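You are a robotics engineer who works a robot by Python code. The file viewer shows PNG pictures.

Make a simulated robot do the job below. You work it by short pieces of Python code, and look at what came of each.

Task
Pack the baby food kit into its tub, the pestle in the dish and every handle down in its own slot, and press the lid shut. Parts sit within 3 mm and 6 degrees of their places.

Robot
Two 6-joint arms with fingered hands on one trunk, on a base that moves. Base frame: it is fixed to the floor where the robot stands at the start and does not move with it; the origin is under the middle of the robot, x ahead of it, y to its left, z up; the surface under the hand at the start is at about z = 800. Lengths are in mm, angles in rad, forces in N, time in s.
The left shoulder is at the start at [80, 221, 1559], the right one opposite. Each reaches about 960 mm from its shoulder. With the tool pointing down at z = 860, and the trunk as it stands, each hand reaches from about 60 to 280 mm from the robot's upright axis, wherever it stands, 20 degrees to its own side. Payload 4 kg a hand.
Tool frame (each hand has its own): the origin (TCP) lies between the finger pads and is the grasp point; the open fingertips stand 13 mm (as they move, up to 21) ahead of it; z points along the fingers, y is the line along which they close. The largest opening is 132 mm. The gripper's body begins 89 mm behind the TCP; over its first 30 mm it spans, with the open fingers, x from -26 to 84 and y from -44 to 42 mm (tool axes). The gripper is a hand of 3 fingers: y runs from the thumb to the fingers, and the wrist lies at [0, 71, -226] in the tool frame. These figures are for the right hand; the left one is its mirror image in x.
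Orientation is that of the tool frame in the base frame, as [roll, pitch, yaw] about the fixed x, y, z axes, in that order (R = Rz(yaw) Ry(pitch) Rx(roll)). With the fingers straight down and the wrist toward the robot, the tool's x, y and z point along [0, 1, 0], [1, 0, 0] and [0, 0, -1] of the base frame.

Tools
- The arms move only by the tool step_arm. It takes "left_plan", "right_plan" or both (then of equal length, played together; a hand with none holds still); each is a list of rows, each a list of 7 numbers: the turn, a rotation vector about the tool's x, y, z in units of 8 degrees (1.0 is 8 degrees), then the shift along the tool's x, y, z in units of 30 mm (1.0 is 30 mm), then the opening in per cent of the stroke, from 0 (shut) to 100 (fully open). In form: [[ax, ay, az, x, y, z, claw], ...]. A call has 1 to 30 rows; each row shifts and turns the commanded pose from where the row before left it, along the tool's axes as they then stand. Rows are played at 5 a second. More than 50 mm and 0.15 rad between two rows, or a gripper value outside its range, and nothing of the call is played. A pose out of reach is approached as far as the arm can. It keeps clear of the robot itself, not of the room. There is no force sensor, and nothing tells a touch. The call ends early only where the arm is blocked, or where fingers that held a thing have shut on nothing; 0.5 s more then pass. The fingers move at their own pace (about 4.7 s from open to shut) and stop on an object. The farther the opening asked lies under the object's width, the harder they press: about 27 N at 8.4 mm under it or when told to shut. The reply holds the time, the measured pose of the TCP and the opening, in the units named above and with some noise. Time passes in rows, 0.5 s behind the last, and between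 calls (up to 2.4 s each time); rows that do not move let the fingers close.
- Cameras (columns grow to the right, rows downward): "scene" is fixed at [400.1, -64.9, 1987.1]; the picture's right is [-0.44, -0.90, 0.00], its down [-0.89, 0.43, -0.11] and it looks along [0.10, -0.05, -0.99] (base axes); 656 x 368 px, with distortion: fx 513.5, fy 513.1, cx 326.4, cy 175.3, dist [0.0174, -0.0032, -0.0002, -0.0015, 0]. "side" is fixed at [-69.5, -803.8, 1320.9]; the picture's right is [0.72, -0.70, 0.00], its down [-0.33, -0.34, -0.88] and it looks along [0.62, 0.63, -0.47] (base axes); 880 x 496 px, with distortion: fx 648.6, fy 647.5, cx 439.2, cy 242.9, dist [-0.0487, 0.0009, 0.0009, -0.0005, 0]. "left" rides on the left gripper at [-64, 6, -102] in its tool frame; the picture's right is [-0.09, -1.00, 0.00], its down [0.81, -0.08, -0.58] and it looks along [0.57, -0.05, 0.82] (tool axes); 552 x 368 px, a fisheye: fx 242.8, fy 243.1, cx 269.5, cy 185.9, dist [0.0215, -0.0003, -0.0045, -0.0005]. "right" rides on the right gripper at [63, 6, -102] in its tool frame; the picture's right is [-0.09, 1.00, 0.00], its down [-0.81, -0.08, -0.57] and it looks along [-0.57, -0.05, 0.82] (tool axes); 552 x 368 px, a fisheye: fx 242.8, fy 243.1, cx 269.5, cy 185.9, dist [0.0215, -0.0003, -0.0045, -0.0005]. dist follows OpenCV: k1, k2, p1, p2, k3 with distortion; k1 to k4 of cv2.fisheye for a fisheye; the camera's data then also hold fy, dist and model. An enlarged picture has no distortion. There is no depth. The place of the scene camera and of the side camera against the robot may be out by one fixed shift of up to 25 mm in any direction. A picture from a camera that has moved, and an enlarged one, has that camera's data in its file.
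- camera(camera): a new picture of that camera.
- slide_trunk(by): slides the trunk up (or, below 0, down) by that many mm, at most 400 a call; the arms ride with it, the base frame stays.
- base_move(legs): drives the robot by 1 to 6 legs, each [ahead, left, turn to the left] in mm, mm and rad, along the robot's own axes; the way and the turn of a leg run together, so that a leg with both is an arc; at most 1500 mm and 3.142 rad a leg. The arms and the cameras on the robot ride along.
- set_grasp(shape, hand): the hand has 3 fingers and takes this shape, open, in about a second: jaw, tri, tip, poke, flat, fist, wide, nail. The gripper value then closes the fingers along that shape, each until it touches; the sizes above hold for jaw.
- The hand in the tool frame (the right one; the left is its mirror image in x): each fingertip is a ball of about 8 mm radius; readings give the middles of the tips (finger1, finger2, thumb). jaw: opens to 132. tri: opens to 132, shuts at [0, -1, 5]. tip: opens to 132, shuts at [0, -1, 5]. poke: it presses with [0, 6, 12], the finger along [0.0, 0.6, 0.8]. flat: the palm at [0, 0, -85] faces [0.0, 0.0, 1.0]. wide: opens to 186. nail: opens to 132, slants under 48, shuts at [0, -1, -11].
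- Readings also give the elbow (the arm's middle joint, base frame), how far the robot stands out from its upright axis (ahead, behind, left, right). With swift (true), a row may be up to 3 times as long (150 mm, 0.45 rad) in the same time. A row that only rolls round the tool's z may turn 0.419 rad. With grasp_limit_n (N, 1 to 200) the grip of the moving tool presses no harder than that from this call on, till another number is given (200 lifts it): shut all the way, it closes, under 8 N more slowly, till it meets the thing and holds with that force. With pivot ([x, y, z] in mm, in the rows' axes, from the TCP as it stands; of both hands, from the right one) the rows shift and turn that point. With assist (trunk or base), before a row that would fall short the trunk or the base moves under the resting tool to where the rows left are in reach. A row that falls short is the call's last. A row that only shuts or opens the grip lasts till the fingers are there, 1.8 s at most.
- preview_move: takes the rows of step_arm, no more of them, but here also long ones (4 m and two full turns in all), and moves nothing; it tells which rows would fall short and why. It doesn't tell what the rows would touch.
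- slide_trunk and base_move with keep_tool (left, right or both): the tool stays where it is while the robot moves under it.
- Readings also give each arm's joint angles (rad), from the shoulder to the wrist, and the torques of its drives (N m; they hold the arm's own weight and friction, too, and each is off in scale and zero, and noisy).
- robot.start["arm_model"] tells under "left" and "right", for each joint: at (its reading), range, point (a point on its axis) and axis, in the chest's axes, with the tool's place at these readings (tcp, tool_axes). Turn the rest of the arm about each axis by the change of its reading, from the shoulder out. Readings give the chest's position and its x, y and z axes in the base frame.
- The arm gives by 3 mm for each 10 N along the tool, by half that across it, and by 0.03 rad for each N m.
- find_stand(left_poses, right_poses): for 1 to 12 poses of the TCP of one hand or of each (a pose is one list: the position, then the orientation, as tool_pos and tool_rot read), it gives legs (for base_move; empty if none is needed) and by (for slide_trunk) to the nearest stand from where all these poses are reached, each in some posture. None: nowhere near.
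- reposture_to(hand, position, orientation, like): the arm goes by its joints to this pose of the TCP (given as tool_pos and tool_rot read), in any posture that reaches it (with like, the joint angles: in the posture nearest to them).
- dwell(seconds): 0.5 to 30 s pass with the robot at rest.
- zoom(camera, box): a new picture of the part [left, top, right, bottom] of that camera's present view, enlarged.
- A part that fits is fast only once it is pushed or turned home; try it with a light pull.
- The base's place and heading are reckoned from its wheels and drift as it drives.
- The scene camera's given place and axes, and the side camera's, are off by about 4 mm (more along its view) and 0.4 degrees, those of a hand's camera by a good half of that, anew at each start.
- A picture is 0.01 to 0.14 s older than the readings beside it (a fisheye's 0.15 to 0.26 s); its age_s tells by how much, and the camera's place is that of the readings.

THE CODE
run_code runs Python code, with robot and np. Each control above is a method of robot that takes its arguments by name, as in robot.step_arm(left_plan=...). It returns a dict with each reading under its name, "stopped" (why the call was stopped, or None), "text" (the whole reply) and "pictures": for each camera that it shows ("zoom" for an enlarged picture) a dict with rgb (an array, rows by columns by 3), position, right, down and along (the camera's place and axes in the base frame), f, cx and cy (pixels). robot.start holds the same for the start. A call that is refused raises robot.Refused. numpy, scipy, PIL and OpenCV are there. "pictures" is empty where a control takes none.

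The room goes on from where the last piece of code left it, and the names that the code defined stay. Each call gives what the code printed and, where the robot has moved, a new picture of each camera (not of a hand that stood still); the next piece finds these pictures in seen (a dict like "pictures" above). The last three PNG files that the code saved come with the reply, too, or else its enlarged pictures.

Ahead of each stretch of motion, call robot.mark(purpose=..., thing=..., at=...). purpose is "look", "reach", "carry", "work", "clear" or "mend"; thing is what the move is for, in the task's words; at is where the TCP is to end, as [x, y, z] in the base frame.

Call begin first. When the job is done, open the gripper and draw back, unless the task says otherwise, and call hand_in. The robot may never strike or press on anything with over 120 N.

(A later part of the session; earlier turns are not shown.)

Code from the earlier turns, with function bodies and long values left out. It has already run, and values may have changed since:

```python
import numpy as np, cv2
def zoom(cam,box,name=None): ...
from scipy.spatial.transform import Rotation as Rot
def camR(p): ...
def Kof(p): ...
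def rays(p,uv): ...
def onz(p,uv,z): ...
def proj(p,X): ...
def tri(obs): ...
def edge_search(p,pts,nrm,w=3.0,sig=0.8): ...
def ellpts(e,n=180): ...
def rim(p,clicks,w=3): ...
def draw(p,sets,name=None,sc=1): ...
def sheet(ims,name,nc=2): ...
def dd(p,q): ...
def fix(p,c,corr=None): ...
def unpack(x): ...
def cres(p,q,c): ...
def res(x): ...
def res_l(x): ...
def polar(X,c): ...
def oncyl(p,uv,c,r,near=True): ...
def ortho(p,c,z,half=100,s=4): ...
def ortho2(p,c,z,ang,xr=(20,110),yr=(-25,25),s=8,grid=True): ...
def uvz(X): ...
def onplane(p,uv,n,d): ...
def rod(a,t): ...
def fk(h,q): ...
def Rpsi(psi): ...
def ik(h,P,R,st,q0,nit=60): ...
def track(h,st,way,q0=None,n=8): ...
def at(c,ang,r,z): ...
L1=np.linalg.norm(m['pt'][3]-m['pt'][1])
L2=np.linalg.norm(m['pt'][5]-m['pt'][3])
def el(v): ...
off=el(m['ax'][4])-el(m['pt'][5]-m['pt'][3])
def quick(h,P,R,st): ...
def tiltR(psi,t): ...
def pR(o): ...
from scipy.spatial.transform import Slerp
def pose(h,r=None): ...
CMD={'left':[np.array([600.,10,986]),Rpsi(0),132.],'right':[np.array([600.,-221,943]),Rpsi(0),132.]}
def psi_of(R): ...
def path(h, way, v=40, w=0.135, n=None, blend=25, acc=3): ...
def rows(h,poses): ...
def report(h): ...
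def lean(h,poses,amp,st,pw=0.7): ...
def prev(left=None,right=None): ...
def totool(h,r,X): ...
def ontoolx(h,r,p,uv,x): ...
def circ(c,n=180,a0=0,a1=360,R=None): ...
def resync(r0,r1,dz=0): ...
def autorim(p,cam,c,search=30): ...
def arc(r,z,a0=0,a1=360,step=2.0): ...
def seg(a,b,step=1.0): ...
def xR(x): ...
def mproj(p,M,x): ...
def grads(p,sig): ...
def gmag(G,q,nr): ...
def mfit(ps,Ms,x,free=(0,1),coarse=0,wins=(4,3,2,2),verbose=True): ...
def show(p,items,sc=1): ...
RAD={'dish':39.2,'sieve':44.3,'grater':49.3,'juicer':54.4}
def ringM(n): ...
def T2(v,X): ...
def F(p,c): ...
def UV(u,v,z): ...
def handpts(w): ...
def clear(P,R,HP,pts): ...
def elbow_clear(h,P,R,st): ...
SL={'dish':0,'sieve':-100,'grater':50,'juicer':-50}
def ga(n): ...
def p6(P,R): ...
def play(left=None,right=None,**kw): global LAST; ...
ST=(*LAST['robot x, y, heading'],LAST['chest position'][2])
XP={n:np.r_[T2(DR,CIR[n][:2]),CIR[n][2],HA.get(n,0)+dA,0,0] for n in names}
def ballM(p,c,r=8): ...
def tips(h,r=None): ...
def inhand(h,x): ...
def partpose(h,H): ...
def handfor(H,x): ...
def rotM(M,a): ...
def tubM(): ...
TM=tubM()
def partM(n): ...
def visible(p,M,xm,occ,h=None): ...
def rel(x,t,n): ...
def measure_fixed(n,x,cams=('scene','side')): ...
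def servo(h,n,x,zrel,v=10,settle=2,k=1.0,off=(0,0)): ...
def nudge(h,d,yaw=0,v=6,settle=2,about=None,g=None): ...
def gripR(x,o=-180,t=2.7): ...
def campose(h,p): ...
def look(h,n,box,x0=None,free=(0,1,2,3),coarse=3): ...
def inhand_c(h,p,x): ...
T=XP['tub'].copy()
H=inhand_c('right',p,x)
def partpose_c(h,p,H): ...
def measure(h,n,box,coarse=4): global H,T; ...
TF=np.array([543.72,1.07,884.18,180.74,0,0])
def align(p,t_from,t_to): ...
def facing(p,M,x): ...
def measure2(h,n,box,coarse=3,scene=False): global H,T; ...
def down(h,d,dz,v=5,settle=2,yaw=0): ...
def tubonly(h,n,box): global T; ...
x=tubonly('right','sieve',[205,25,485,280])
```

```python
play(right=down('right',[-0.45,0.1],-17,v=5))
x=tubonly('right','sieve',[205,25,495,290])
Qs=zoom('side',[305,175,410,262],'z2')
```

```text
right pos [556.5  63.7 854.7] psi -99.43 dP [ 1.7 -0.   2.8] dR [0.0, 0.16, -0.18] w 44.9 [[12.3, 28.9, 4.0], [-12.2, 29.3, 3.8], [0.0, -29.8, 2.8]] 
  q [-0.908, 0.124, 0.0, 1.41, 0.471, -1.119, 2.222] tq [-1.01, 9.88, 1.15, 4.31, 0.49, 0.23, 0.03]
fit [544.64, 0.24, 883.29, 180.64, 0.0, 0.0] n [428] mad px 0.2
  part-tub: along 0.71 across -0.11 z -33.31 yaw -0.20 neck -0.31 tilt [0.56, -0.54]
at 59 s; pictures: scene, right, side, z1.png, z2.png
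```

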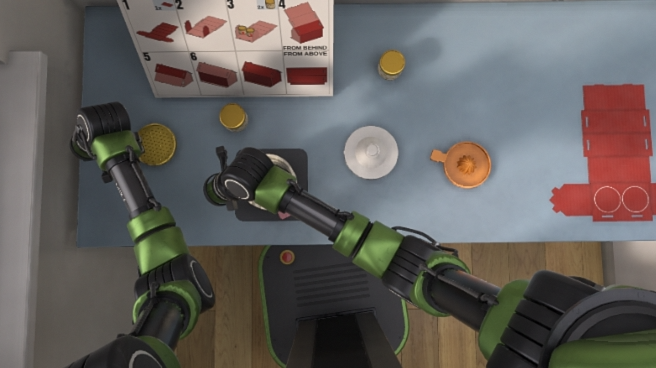

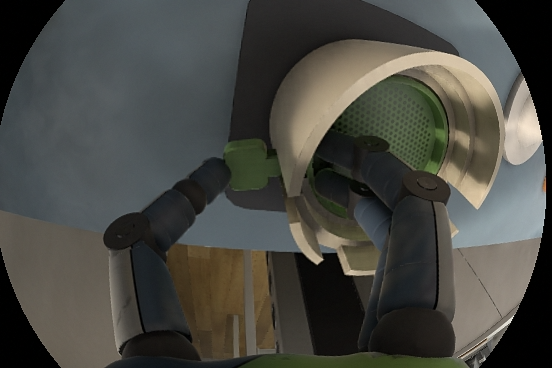

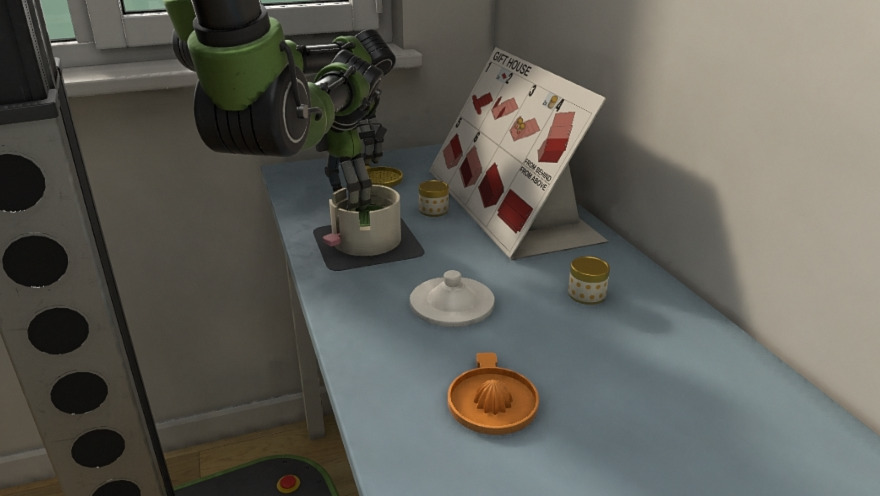

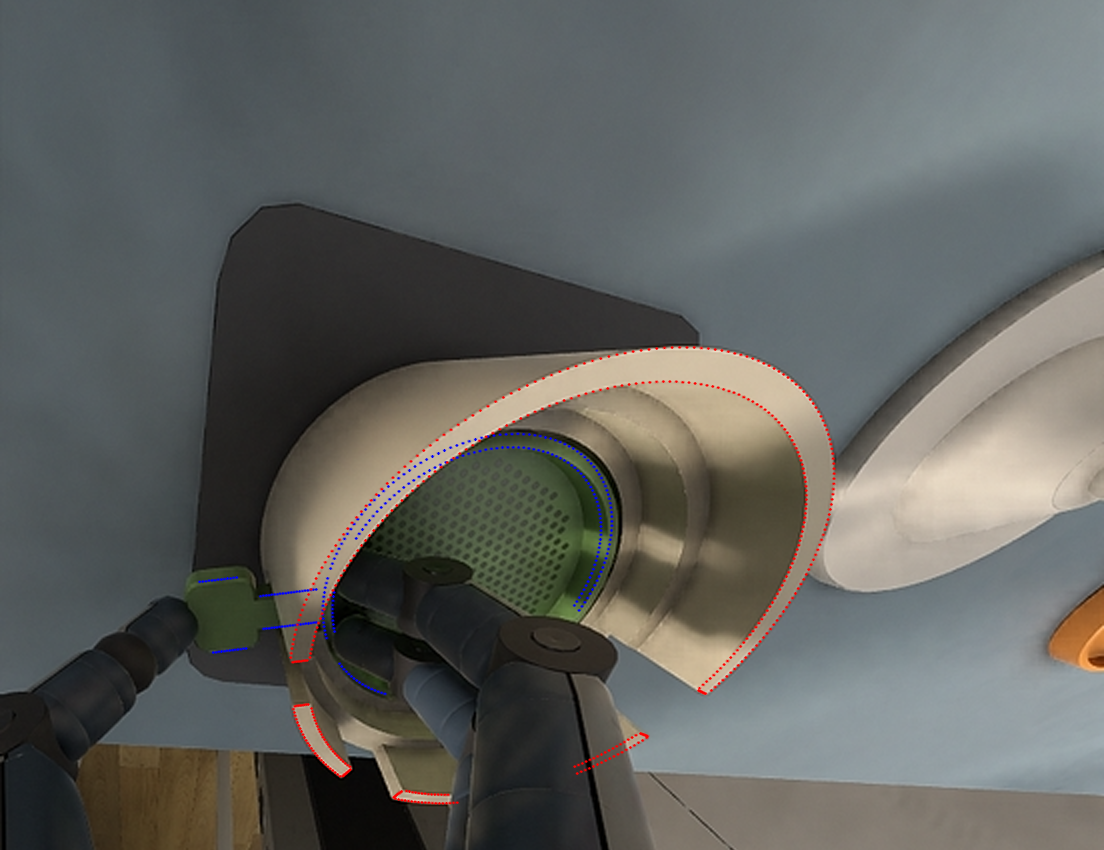

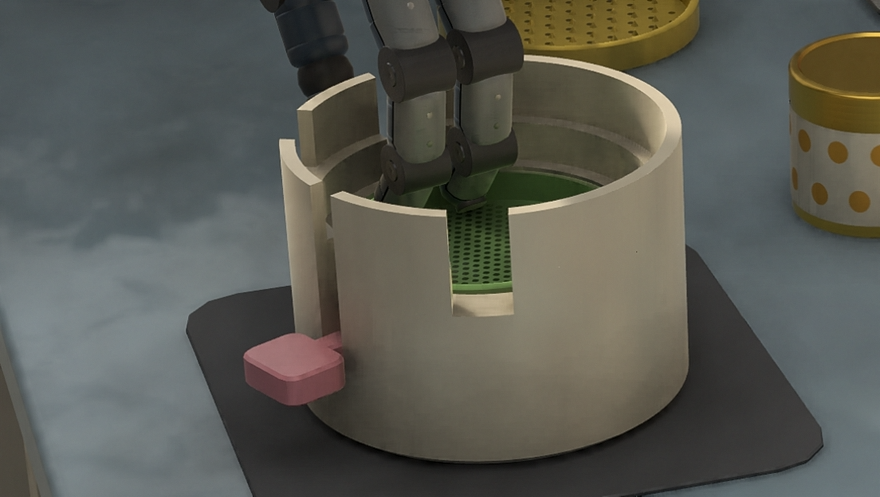

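```python
Pc,Rc,g=CMD['right']
robot.mark(purpose='clear',thing='sieve',at=(Pc+[0,0,65]).tolist())
play(right=[(Pc,Rc,54)])
xj=XP['juicer']; Rj=gripR(xj,t=4.5); Pj=at(xj,xj[3],67.7,xj[2]+4)
sl=Slerp([0,1],Rot.from_matrix([Rc,Rj]))
pl=path('right',[(Pc+[0,0,72],Rc,54),(np.array([470,-320,895.]),sl(.85).as_matrix(),43),(Pj+[0,0,26],Rj,42)],v=34,blend=24)
print([ (p[0].round(0).tolist()) for p in pl])
robot.mark(purpose='reach',thing='juicer',at=Pj.tolist())
play(right=pl+[pl[-1]]*2)
def check(n,z):
    Qc=F(zoom('scene',[222,140,316,225]),'scene'); Qs=F(zoom('side',[305,170,415,262]),'side')
    y=TF+[0,0,z,SL[n],0,0]
    t=mfit([Qc,Qs],TM,TF,free=(0,1,2,3))
    PM=partM(n); y=mfit([Qc],[PM],y,free=(0,1,3),coarse=1); rel(y,t,n)
    sheet([show(Qc,[],2),show(Qs,[(PM,y)],2)[:,300:1612]],'z1',1)
check('sieve',-33)
```

```text
right pos [556.5  61.5 853.6] psi -99.42 dP [ 1.7 -2.2  1.7] dR [0.02, 0.27, -0.18] w 52.5 [[11.7, 32.9, 4.9], [-11.9, 33.3, 5.0], [-0.3, -33.8, 3.1]] 
  q [-0.909, 0.124, 0.0, 1.408, 0.469, -1.117, 2.224] tq [-0.07, 9.44, 1.78, 5.31, 0.39, 0.06, -0.1]
[[555.0, 64.0, 863.0], [555.0, 64.0, 884.0], [554.0, 61.0, 914.0], [549.0, 39.0, 922.0], [542.0, 7.0, 920.0], [535.0, -25.0, 917.0], [528.0, -57.0, 915.0], [521.0, -88.0, 912.0], [514.0, -120.0, 910.0], [507.0, -152.0, 908.0], [500.0, -183.0, 905.0], [493.0, -215.0, 903.0], [486.0, -247.0, 900.0], [479.0, -279.0, 898.0], [472.0, -310.0, 895.0], [462.0, -336.0, 881.0], [450.0, -358.0, 860.0], [442.0, -374.0, 847.0], [438.0, -381.0, 840.0]]
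right pos [ 439.5 -382.1  841.8] psi -131.77 dP [ 1.  -1.   1.7] dR [-0.04, -0.04, -0.07] w 43.2 [[12.2, 29.8, 4.7], [-11.7, 29.0, 4.7], [0.0, -30.2, 4.2]] 
  q [0.443, -0.255, 0.0, 1.766, 0.621, -1.529, 1.522] tq [0.23, 2.91, 1.67, 4.55, 0.59, -0.25, 0.1]
fit [543.84, 1.01, 884.09, 180.66, 0.0, 0.0] n [527, 157] mad px 0.2
fit [543.82, 1.93, 851.18, 81.04, 0.0, 0.0] n [368] mad px 0.41
  part-tub: along 0.90 across 0.16 z -32.91 yaw 0.38 neck 0.54 tilt [0.0, 0.0]
at 65 s; pictures: scene, right, side, z1.png
```

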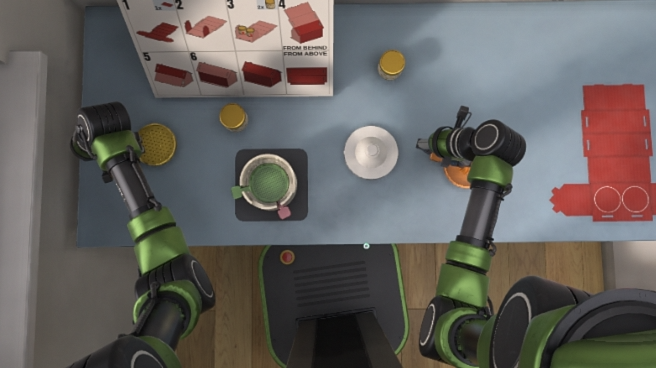

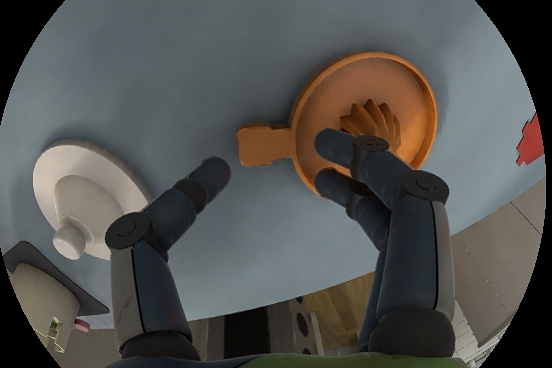

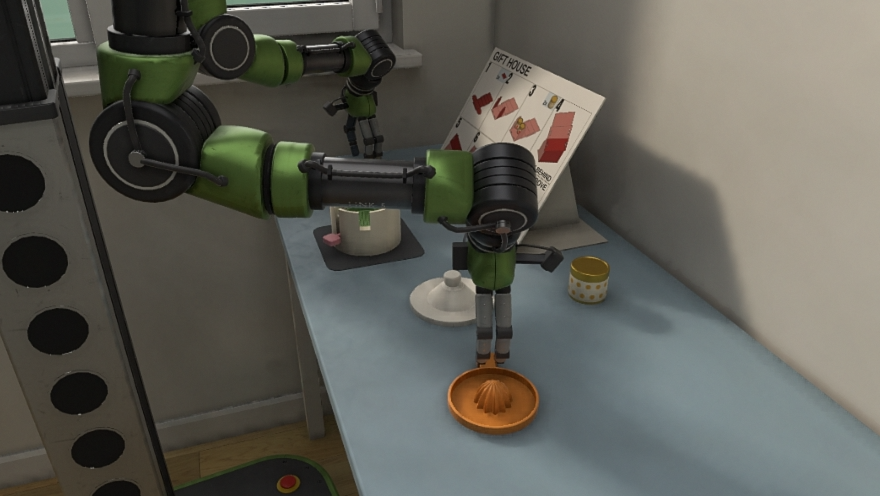

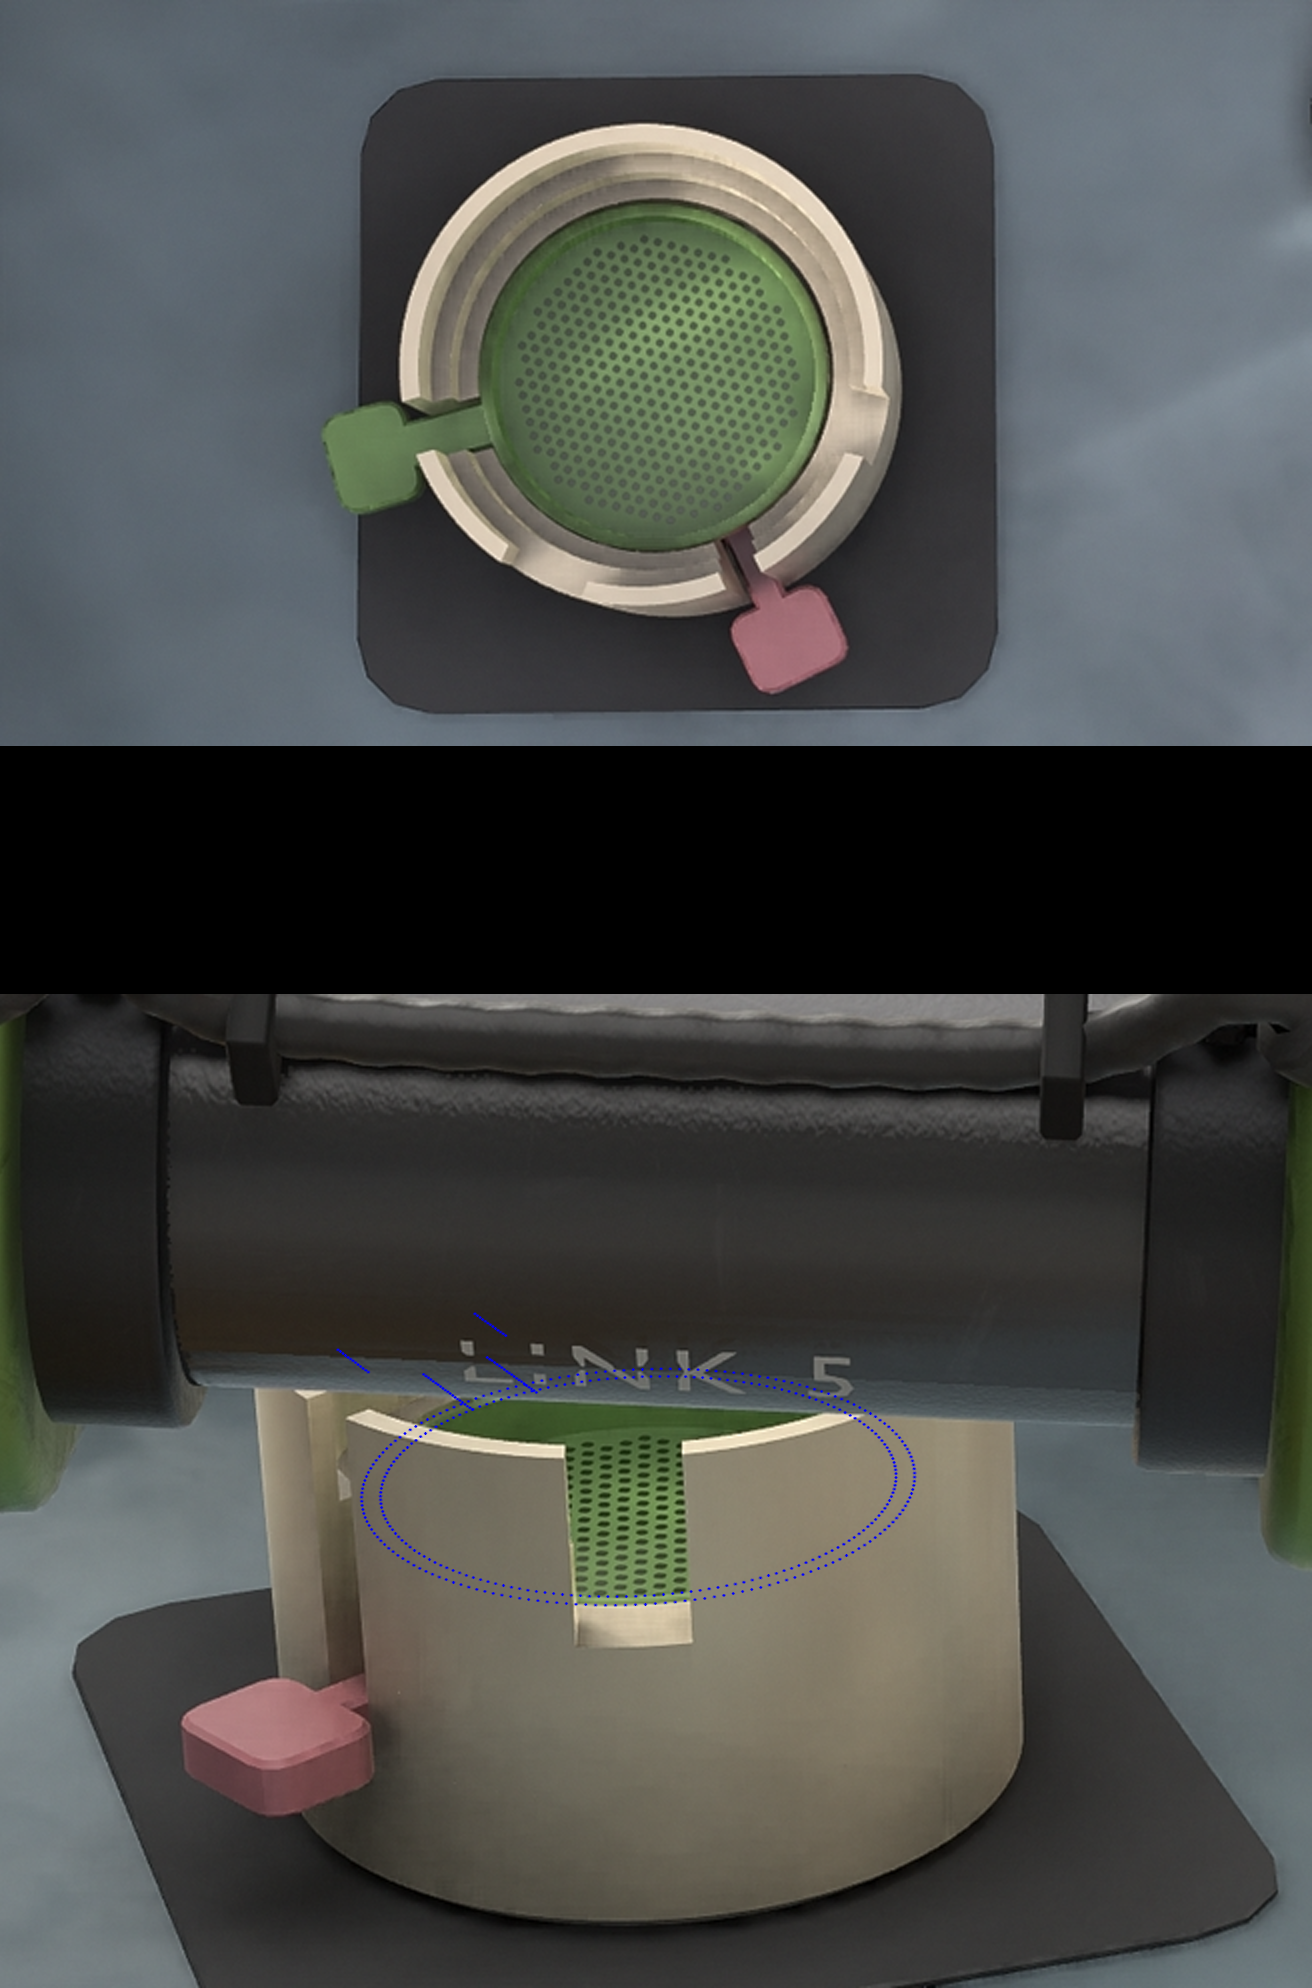

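```python
xg,p=look('left','grater',[100,55,315,215]); XP['grater']=xg
Rg=gripR(xg,t=4.5); Pg=at(xg,xg[3],65.6,xg[2]+3.8)
Hn=(Rg.T@(xg[:3]-Pg),Rg.T@xR(xg))
def wristm(h,P,R,st):
    W=np.array(P)+R@[0,71,-226]; a7=R@[0,-.643,.766]
    Rb=rod([0,0,1],st[2]); Sh=np.array([st[0],st[1],st[3]])+Rb@[77,221 if h=='left' else -221,0]
    d=W-Sh; D=np.linalg.norm(d); r=np.hypot(d[0],d[1]); az=np.arctan2(d[1],d[0])
    e=np.arctan2(d[2],r)+np.arccos((L2**2+D**2-L1**2)/(2*L2*D))
    f=np.array([np.cos(az)*np.cos(e+off),np.sin(az)*np.cos(e+off),np.sin(e+off)]); return 2.007-np.arccos(f@a7),np.array([np.cos(az),np.sin(az),0])
def grater_path(H,g):
    P1,R1_=handfor(H,np.r_[545.2,-1.0,883.3+22,180.75+50,0,0])
    Pc,Rc,_=CMD['left']; sl=Slerp([0,1],Rot.from_matrix([Rc,R1_])); S=lambda t: sl(t).as_matrix()
    pl=path('left',[(Pc+[0,0,26],Rc,g),(np.array([640,215,858.]),S(.68),g),(np.array([550,110,930.]),S(.93),g),(P1,R1_,g)],v=34,w=.118,blend=70,acc=3)
    need=[]
    for P,R,_ in pl:
        d=wristm('left',P,R,ST)[1]; ax=np.cross(d,[0,0,1]); t=0
        while wristm('left',P,rod(ax,t)@R,ST)[0]<.05 and t<.8: t+=.005
        need.append(t)
    need=np.array(need); n=len(pl); i=np.arange(n)
    best=None
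    for a in range(1,8):
        for b in range(n-8,n):
            for c in range(a+4,b-3):
                w=np.where(i<=c,np.sin(np.pi/2*np.clip((i-a)/(c-a),0,1)),np.sin(np.pi/2*np.clip((b-i)/(b-c),0,1)))**1.5
                if (need[w<1e-6]>0).any(): continue
                A=(need[w>1e-6]/w[w>1e-6]).max(); cost=A+2*abs(np.diff(A*w)).max()
                if best is None or cost<best[0]: best=(cost,A*w)
    print(np.degrees(need).round(0).tolist(),np.degrees(best[1]).round(0).tolist(),sep='\n')
    return [(P,rod(np.cross(wristm('left',P,R,ST)[1],[0,0,1]),t)@R,g) for (P,R,g),t in zip(pl,best[1])]
def part_clear(pl,H,n):
    M=np.r_[arc(RAD[n],-12,step=10)[:,:3],[[86,13,-12],[86,-13,-12],[103,0,-12],[0,0,-12],[60,0,-12]]]; out=[]
    for P,R,_ in pl:
        X=(M@H[1].T+H[0])@R.T+P
        def cyl(c,r,z): return np.hypot(np.maximum(np.linalg.norm(X[:,:2]-c,axis=1)-r,0),np.maximum(X[:,2]-z,0)).min()
        out.append(int(min(cyl(TF[:2],60,884),cyl(TF[:2],87,852),cyl([721,16],30,850),X[:,2].min()-798)))
    return out
save=CMD['left']; CMD['left']=[Pg,Rg,25]; pl=grater_path(Hn,25); print(len(pl),max(np.linalg.norm(r[:3]) for r in rows('left',pl))*np.radians(8),part_clear(pl,Hn,'grater')); CMD['left']=save
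prev([(Pg,Rg,25)]+pl)
```

```text
fit [745.92, 207.52, 812.47, 80.48, 0.0, 0.0] n [285] mad px 0.21
  tcp in part frame [67.7  3.2 27.3] tips [[33.2, 14.9, 24.5], [33.7, -9.2, 23.3], [103.7, 3.3, 21.8]]
[0.0, 0.0, 0.0, 0.0, 0.0, 0.0, 0.0, 0.0, 0.0, 0.0, 4.0, 8.0, 11.0, 13.0, 15.0, 16.0, 17.0, 17.0, 17.0, 16.0, 15.0, 11.0, 7.0, 3.0, 0.0, 0.0, 0.0, 0.0, 0.0]
[0.0, 0.0, 1.0, 1.0, 3.0, 4.0, 5.0, 7.0, 9.0, 10.0, 11.0, 13.0, 14.0, 15.0, 16.0, 16.0, 17.0, 17.0, 17.0, 16.0, 15.0, 13.0, 11.0, 9.0, 7.0, 5.0, 3.0, 1.0, 0.0]
29 0.12167751876692699 [13, 17, 19, 22, 24, 26, 28, 30, 32, 32, 33, 35, 36, 39, 42, 46, 50, 56, 62, 65, 48, 39, 21, 20, 19, 15, 11, 9, 9]
30 every row is in reach
left fingertips at the last pose, as now bent (base frame): [[535.0, -33.0, 907.0], [516.0, -18.0, 907.0], [481.0, -79.0, 902.0]]
at 65 s; pictures: scene, side, z1.png
```

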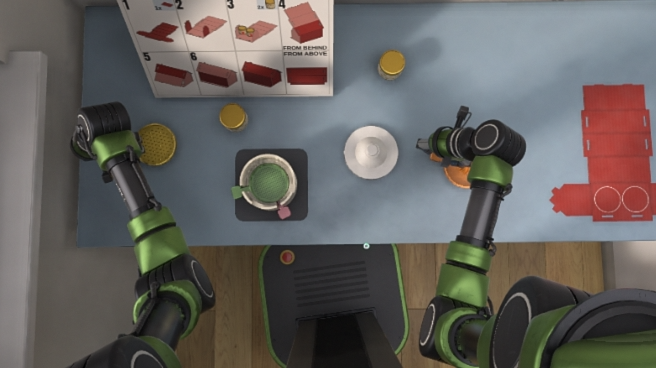

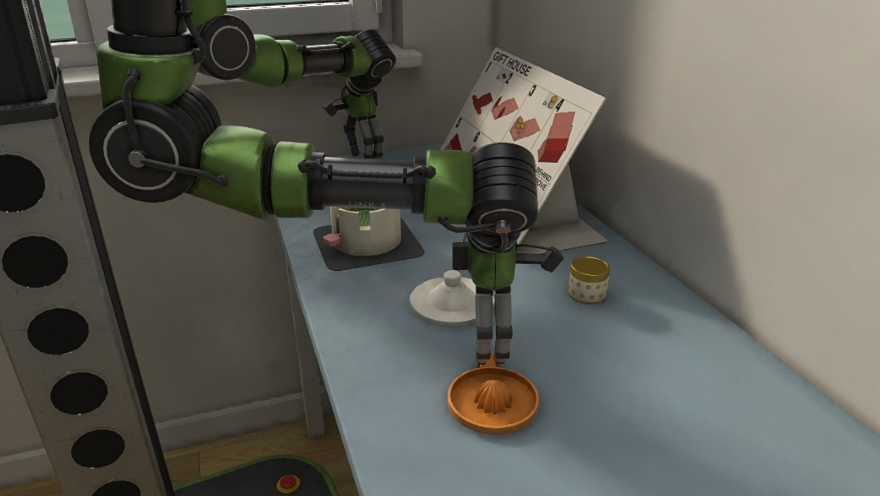

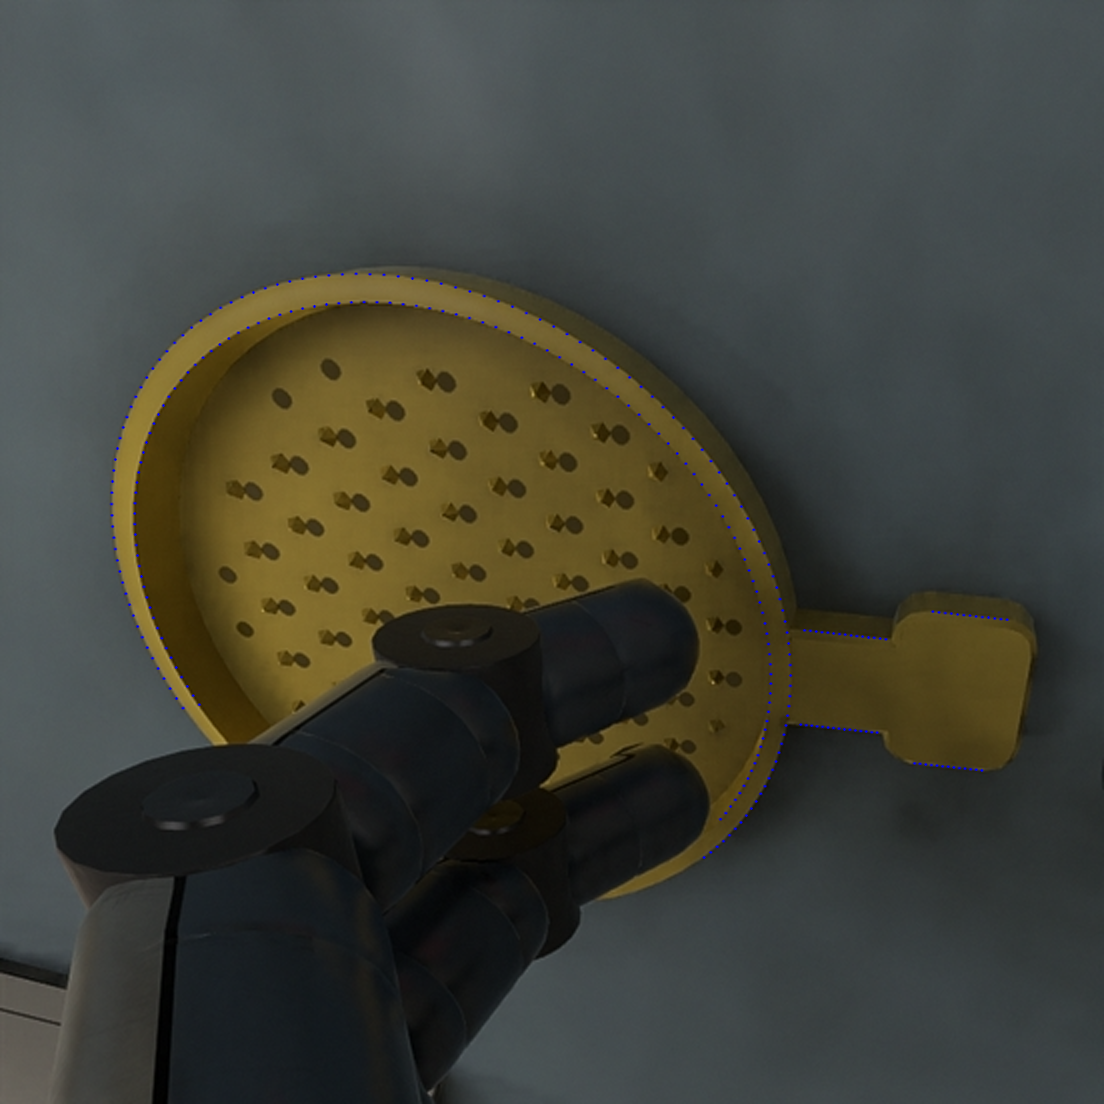

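```python
err=campose('left',p)[0]-CMD['left'][0]; print(err)
Pg=at(xg,xg[3],65.6,xg[2]+2.8)+Rg@[.5,0,0]
robot.mark(purpose='reach',thing='grater',at=Pg.tolist())
pl=path('left',[(Pg-err,Rg,49)],v=8,acc=2)
play(pl+[pl[-1],(Pg-err,Rg,20)],grasp_limit_n=12)
x,p=look('left','grater',[90,50,360,260],free=range(6))
```

```text
[-0.4  1.5  1.3]
left pos [757.1 271.4 815.9] psi -99.28 dP [-0.5  0.8  1.9] dR [0.39, -0.07, 0.24] w 39.4 [[-12.3, 27.1, 5.6], [12.2, 24.3, 4.9], [-0.4, -28.7, 3.7]] 
  q [0.363, 0.143, 0.0, 1.269, -0.632, -1.307, -1.66] tq [1.37, 9.02, -1.6, 5.26, 0.21, -0.29, 0.05]
fit [747.32, 208.68, 811.47, 81.15, -0.32, -0.3] n [304] mad px 0.37
  tcp in part frame [64.  -0.1  4.9] tips [[36.7, 12.4, 1.2], [39.3, -12.1, 1.6], [92.4, 0.2, -0.7]]
at 67 s; pictures: scene, left, side, z1.png
```

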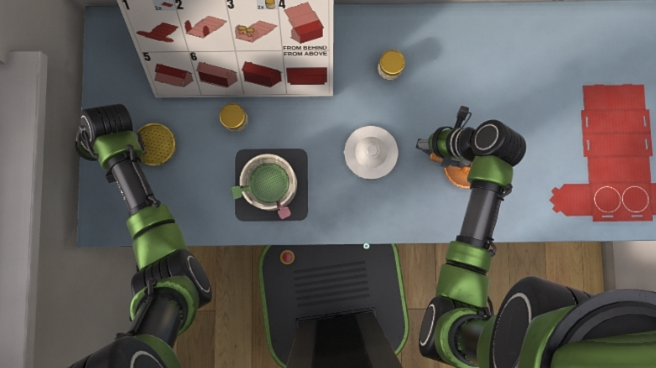

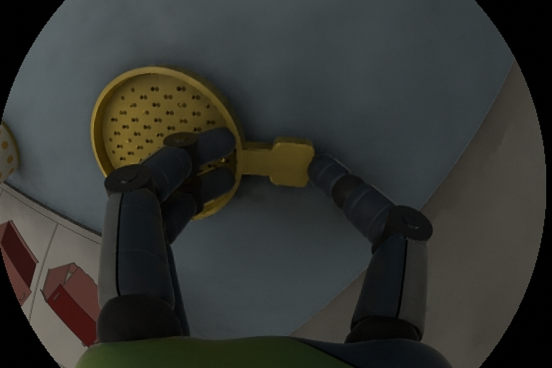

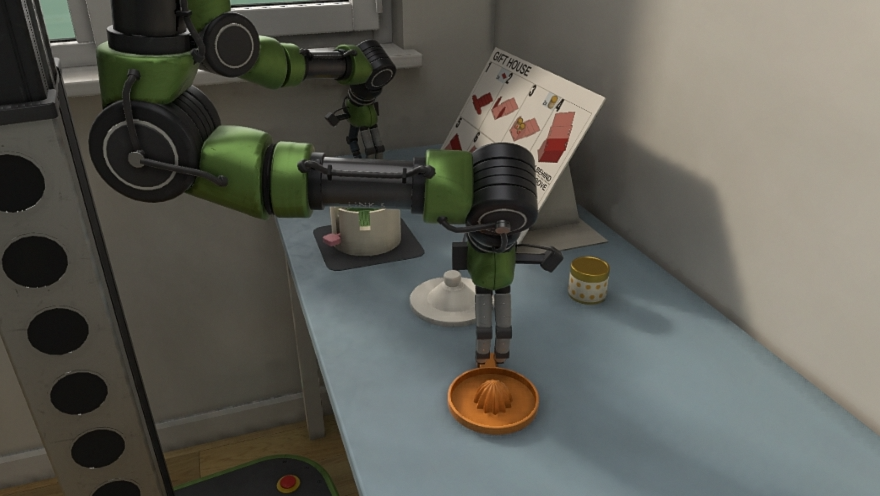

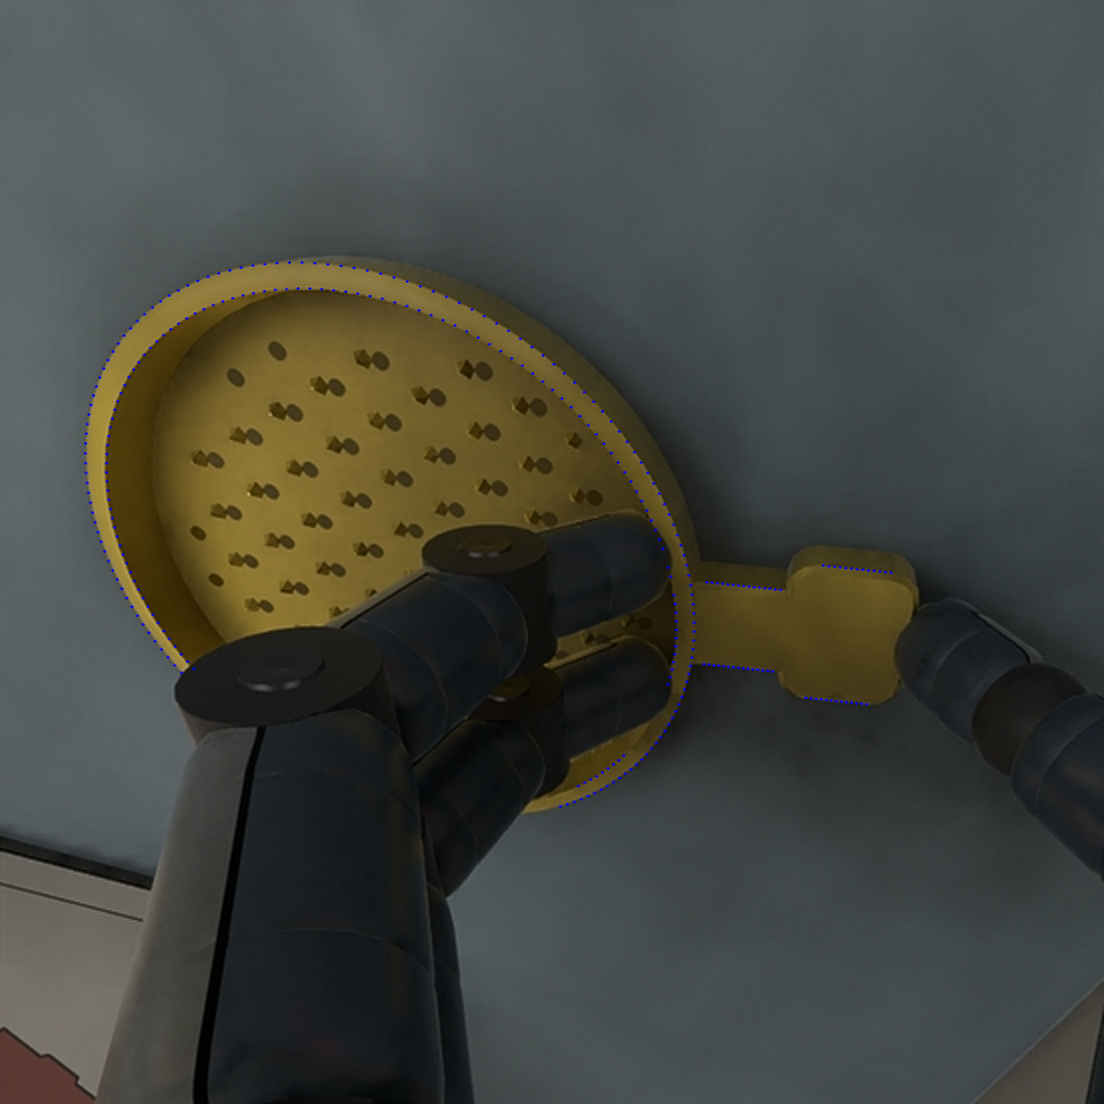

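```python
H=inhand_c('left',p,x)
robot.mark(purpose='carry',thing='grater',at=[504,-51,868])
play(nudge('left',[0,0,22],v=10,settle=1))
x,p=look('left','grater',[90,50,360,260],x0=partpose('left',H),free=range(6))
```

```text
left pos [757.  270.6 837.2] psi -99.23 dP [-0.6 -0.   1.2] dR [-0.07, -0.05, 0.3] w 39.2 [[-12.3, 27.1, 5.6], [12.2, 24.3, 4.9], [0.4, -28.6, 3.0]] 
  q [0.365, 0.126, 0.0, 1.356, -0.616, -1.363, -1.702] tq [1.32, 10.77, -1.04, 7.3, -0.64, -0.44, 0.01]
fit [746.45, 206.86, 830.8, 81.2, 0.34, -0.22] n [301] mad px 0.38
  tcp in part frame [64.5  0.   5.1] tips [[37.1, 12.5, 1.8], [39.8, -12.0, 2.2], [92.7, -0.6, -0.3]]
at 69 s; pictures: scene, left, side, z1.png
```

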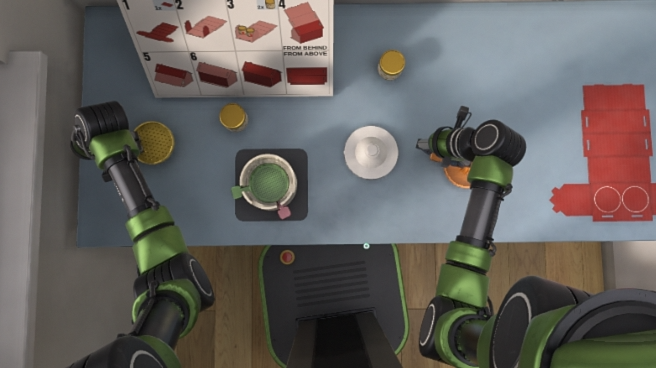

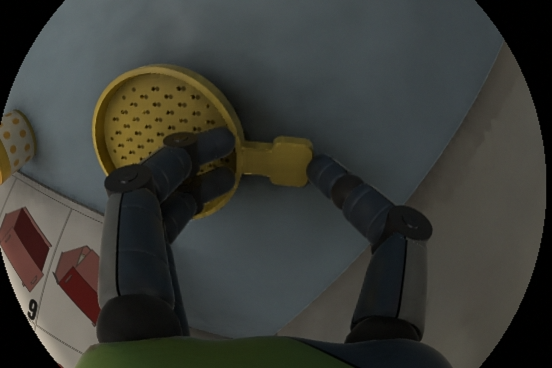

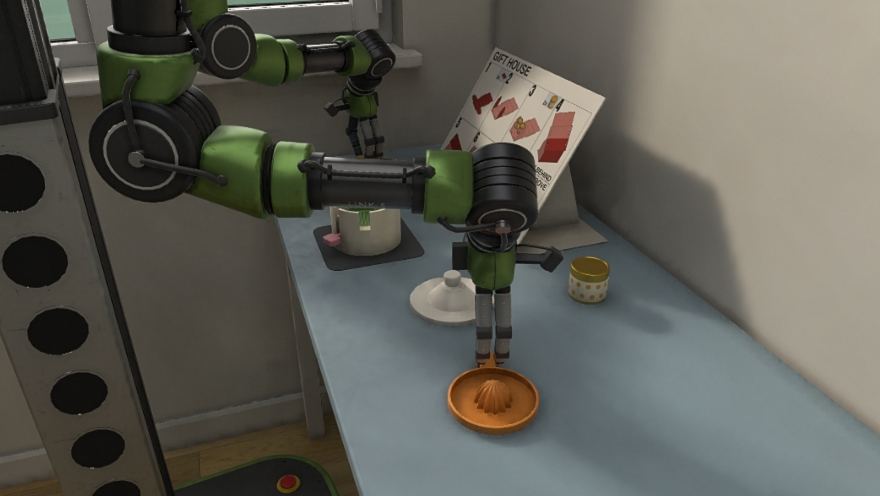

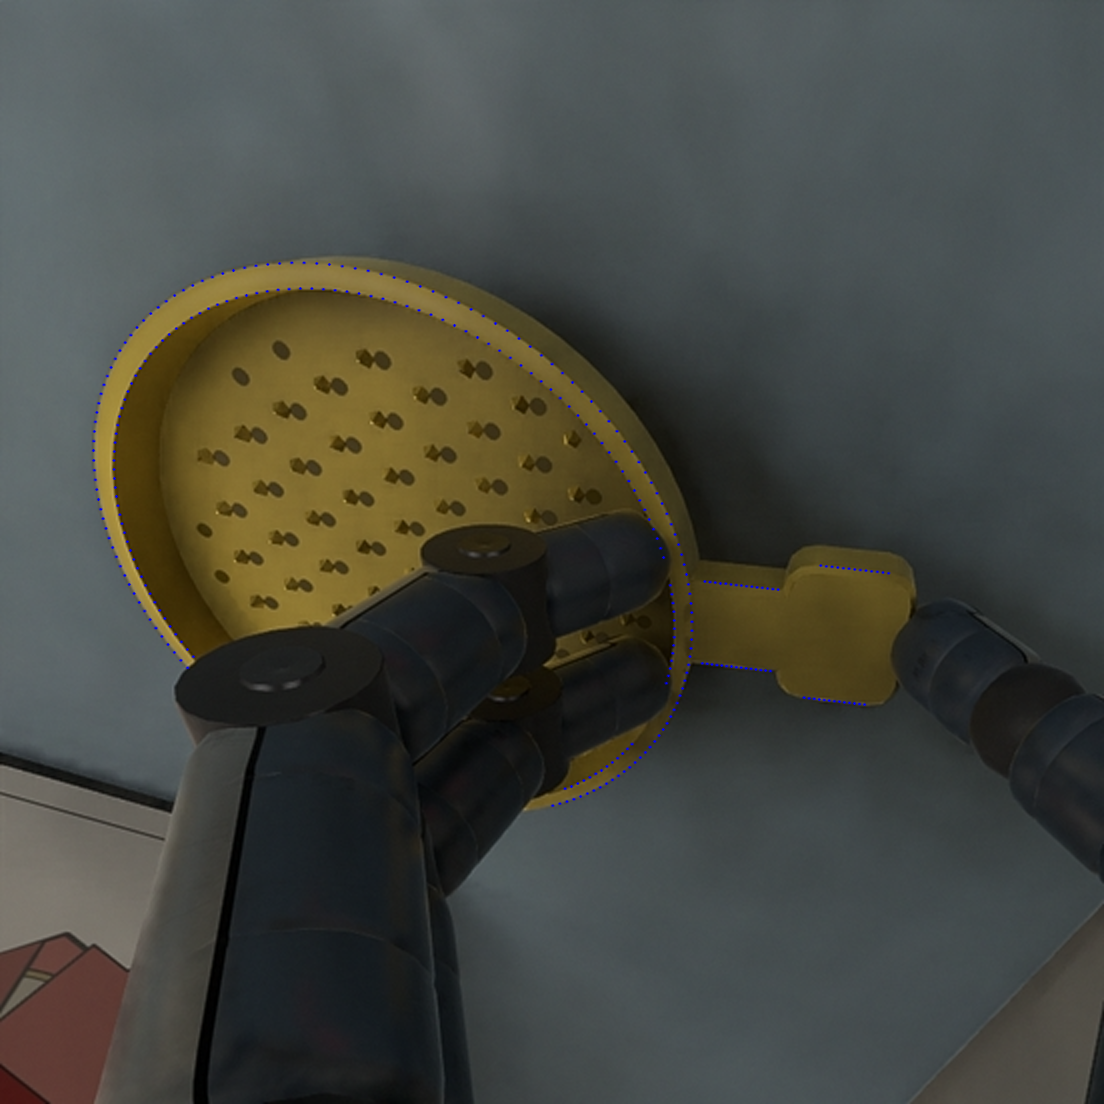

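```python
H=inhand_c('left',p,x)
import inspect
_path=path
def path_skip(h,way,**k): return _path(h,way[1:],**k)
path=path_skip
try: pl=grater_path(H,20)
finally: path=_path
print(len(pl),max(np.linalg.norm(r[:3]) for r in rows('left',pl))*np.radians(8),part_clear(pl,H,'grater'))
assert min(part_clear(pl,H,'grater'))>=8 and len(pl)<=28
play(pl+[pl[-1]]*2)
T=np.array([545.2,-1,883.3,180.75,0,0])
x=measure2('left','grater',[80,25,340,250],coarse=5)
```

```text
[0.0, 0.0, 0.0, 0.0, 0.0, 0.0, 0.0, 0.0, 0.0, 3.0, 7.0, 10.0, 12.0, 14.0, 15.0, 16.0, 17.0, 16.0, 16.0, 14.0, 12.0, 7.0, 3.0, 0.0, 0.0, 0.0, 0.0, 0.0]
[0.0, 0.0, 1.0, 2.0, 3.0, 4.0, 6.0, 8.0, 9.0, 11.0, 12.0, 14.0, 15.0, 16.0, 16.0, 17.0, 17.0, 17.0, 16.0, 15.0, 13.0, 11.0, 9.0, 7.0, 4.0, 3.0, 1.0, 0.0]
28 0.12207577971856147 [20, 21, 22, 23, 24, 25, 27, 28, 28, 30, 31, 33, 36, 39, 43, 48, 53, 60, 66, 48, 40, 21, 19, 18, 15, 11, 9, 9]
left pos [503.4 -50.7 910.6] psi 50.35 dP [-1.   0.3  0.2] dR [-0.02, -0.34, -0.0] w 37.6 [[-12.3, 27.1, 5.6], [12.2, 24.3, 4.9], [-0.5, -27.9, 3.1]] 
  q [-0.466, -0.244, 0.0, 1.958, 0.613, -1.641, 1.71] tq [1.63, 3.29, -0.77, 7.27, 0.42, -0.25, -0.04]
fit [542.56, -3.08, 907.8, -129.22, 0.4, -1.18] n [288] mad px 0.28
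fit [544.42, -1.14, 884.53, 180.71, 0.0, 0.0] n [224] mad px 0.11
  part-tub: along 2.68 across -0.20 z 23.26 yaw 0.08 neck -0.13 tilt [0.4, -1.18]
  tub moved [-0.06, 0.03]
fit [542.59, -3.01, 907.73, -129.17, 0.5, -1.05] n [291, 55] mad px 0.3
  part-tub: along 2.60 across -0.23 z 23.20 yaw 0.12 neck -0.10 tilt [0.5, -1.05]
  slip [-0.01, 0.11, -0.84] [-1.0, -0.29, 0.02]
at 75 s; pictures: scene, left, side, z1.png
```

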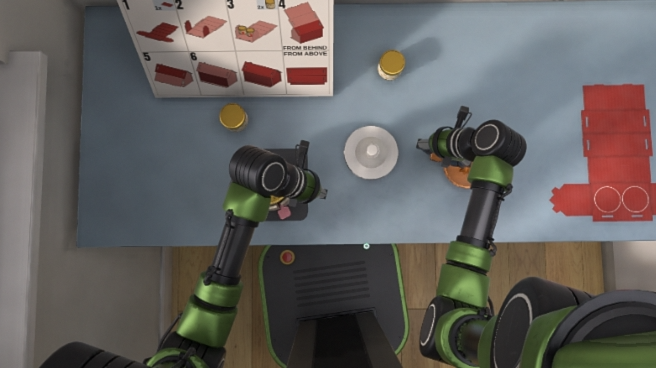

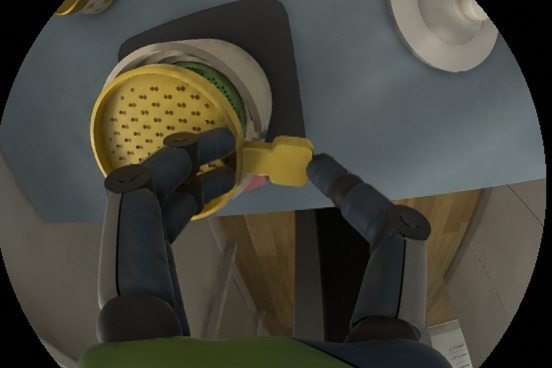

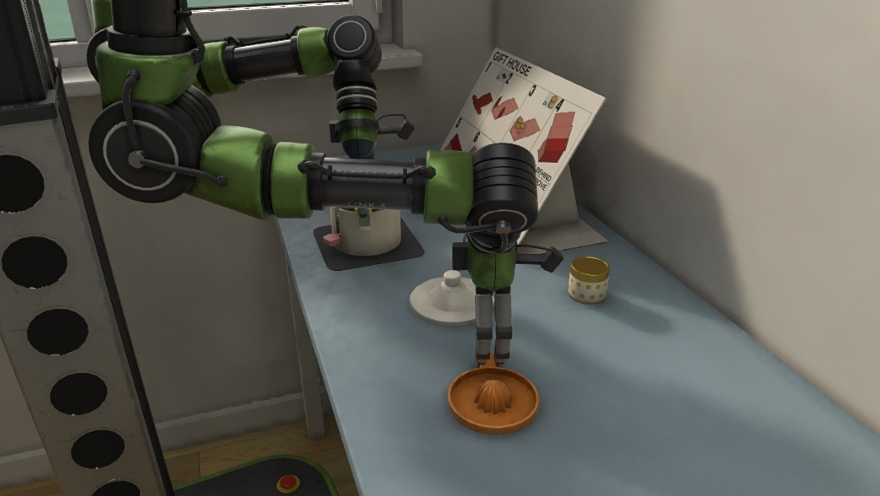

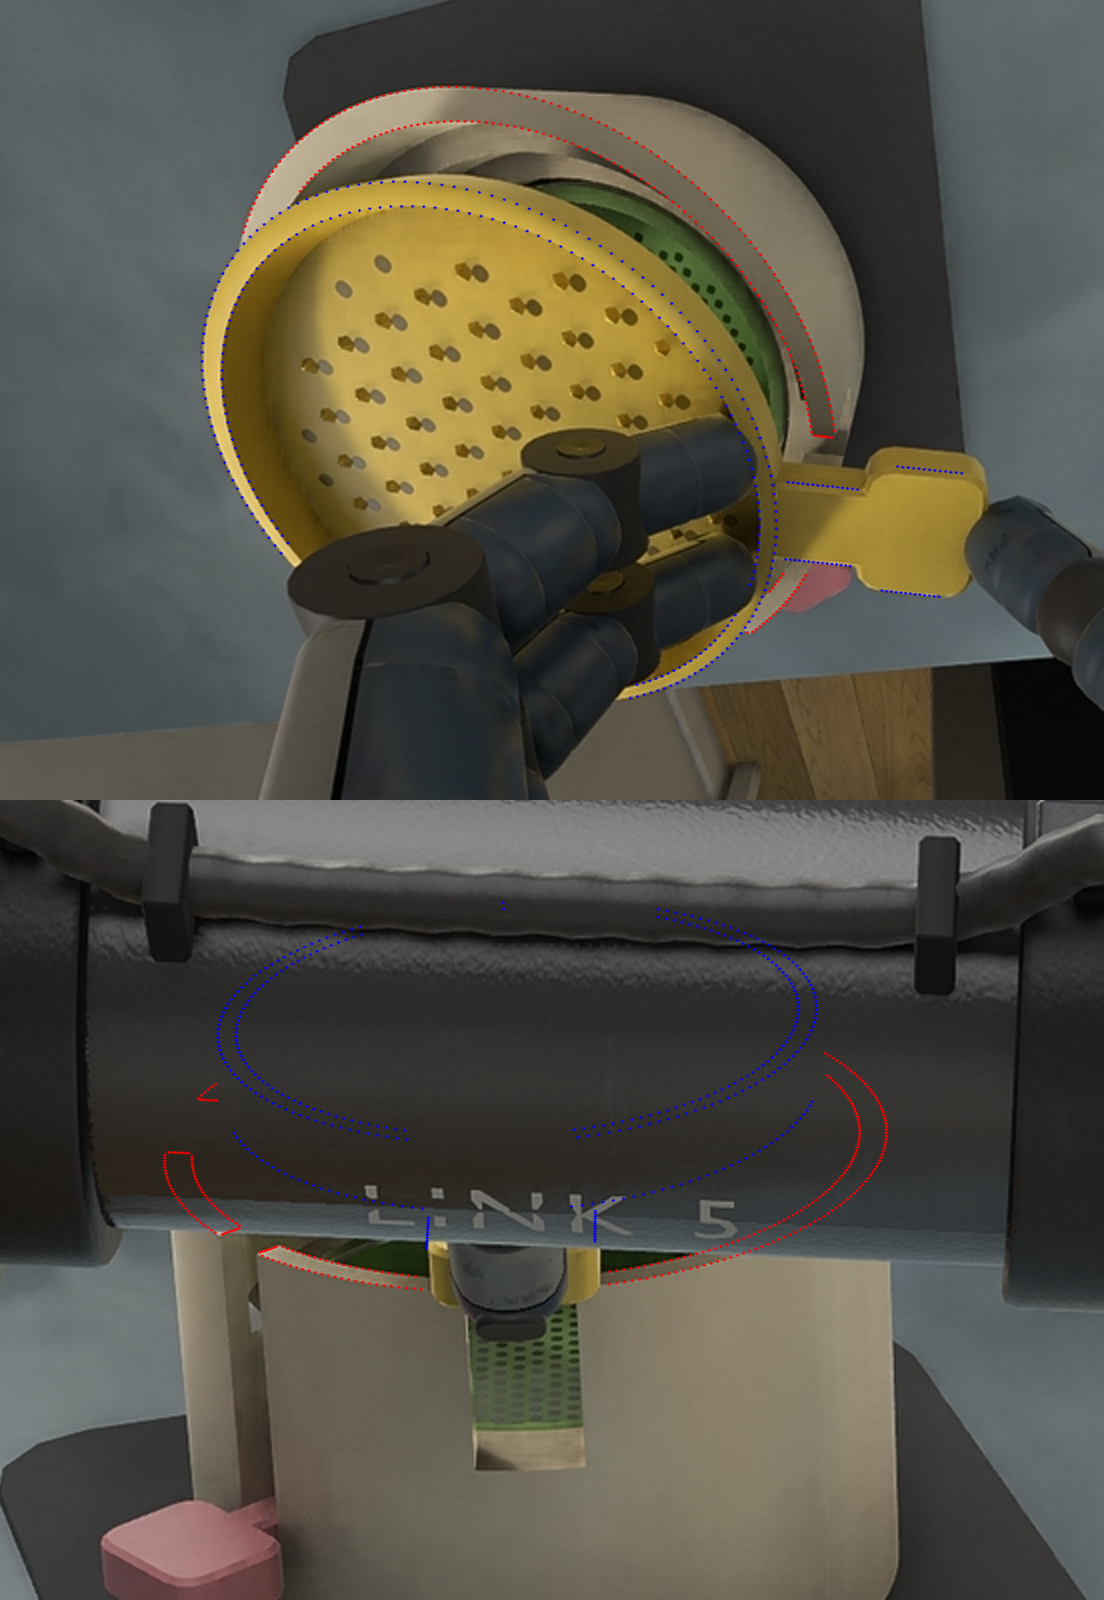

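```python
play(servo('left','grater',x,14.5,v=5,k=.8))
x,im=measure('left','grater',[80,25,340,250],coarse=2)
def sideview(n,x,box=[325,175,405,245]):
    s=align(F(zoom('side',box),'side'),TF,T)
    M=np.r_[partM(n),seg((81,13,-3),(81,13,-11),.5),seg((81,-13,-3),(81,-13,-11),.5)]
    return show(s,[(M,x),(TM,T)],2)[100:800,330:1434]
sheet([im[200:1000],sideview('grater',x)],'z1',1)
```

```text
left pos [505.2 -49.7 903.1] psi 50.36 dP [-0.6 -0.3  0.5] dR [0.17, -0.27, 0.15] w 37.6 [[-12.3, 27.1, 5.6], [12.2, 24.3, 4.9], [-0.5, -27.9, 3.1]] 
  q [-0.449, -0.239, 0.0, 1.929, 0.625, -1.637, 1.688] tq [2.05, 3.29, -0.79, 6.71, 0.35, -0.28, -0.02]
fit [543.54, -1.67, 900.33, -129.15, 0.2, -0.21] n [288] mad px 0.29
  slip [-0.04, -0.06, -0.1] [0.01, -0.04, -0.01]
fit [543.84, -1.04, 885.14, 180.81, 0.0, 0.0] n [284] mad px 0.11
  part-tub: along 0.68 across 0.16 z 15.19 yaw 0.04 neck 0.20 tilt [0.2, -0.21]
at 77 s; pictures: scene, left, side, z1.png
```

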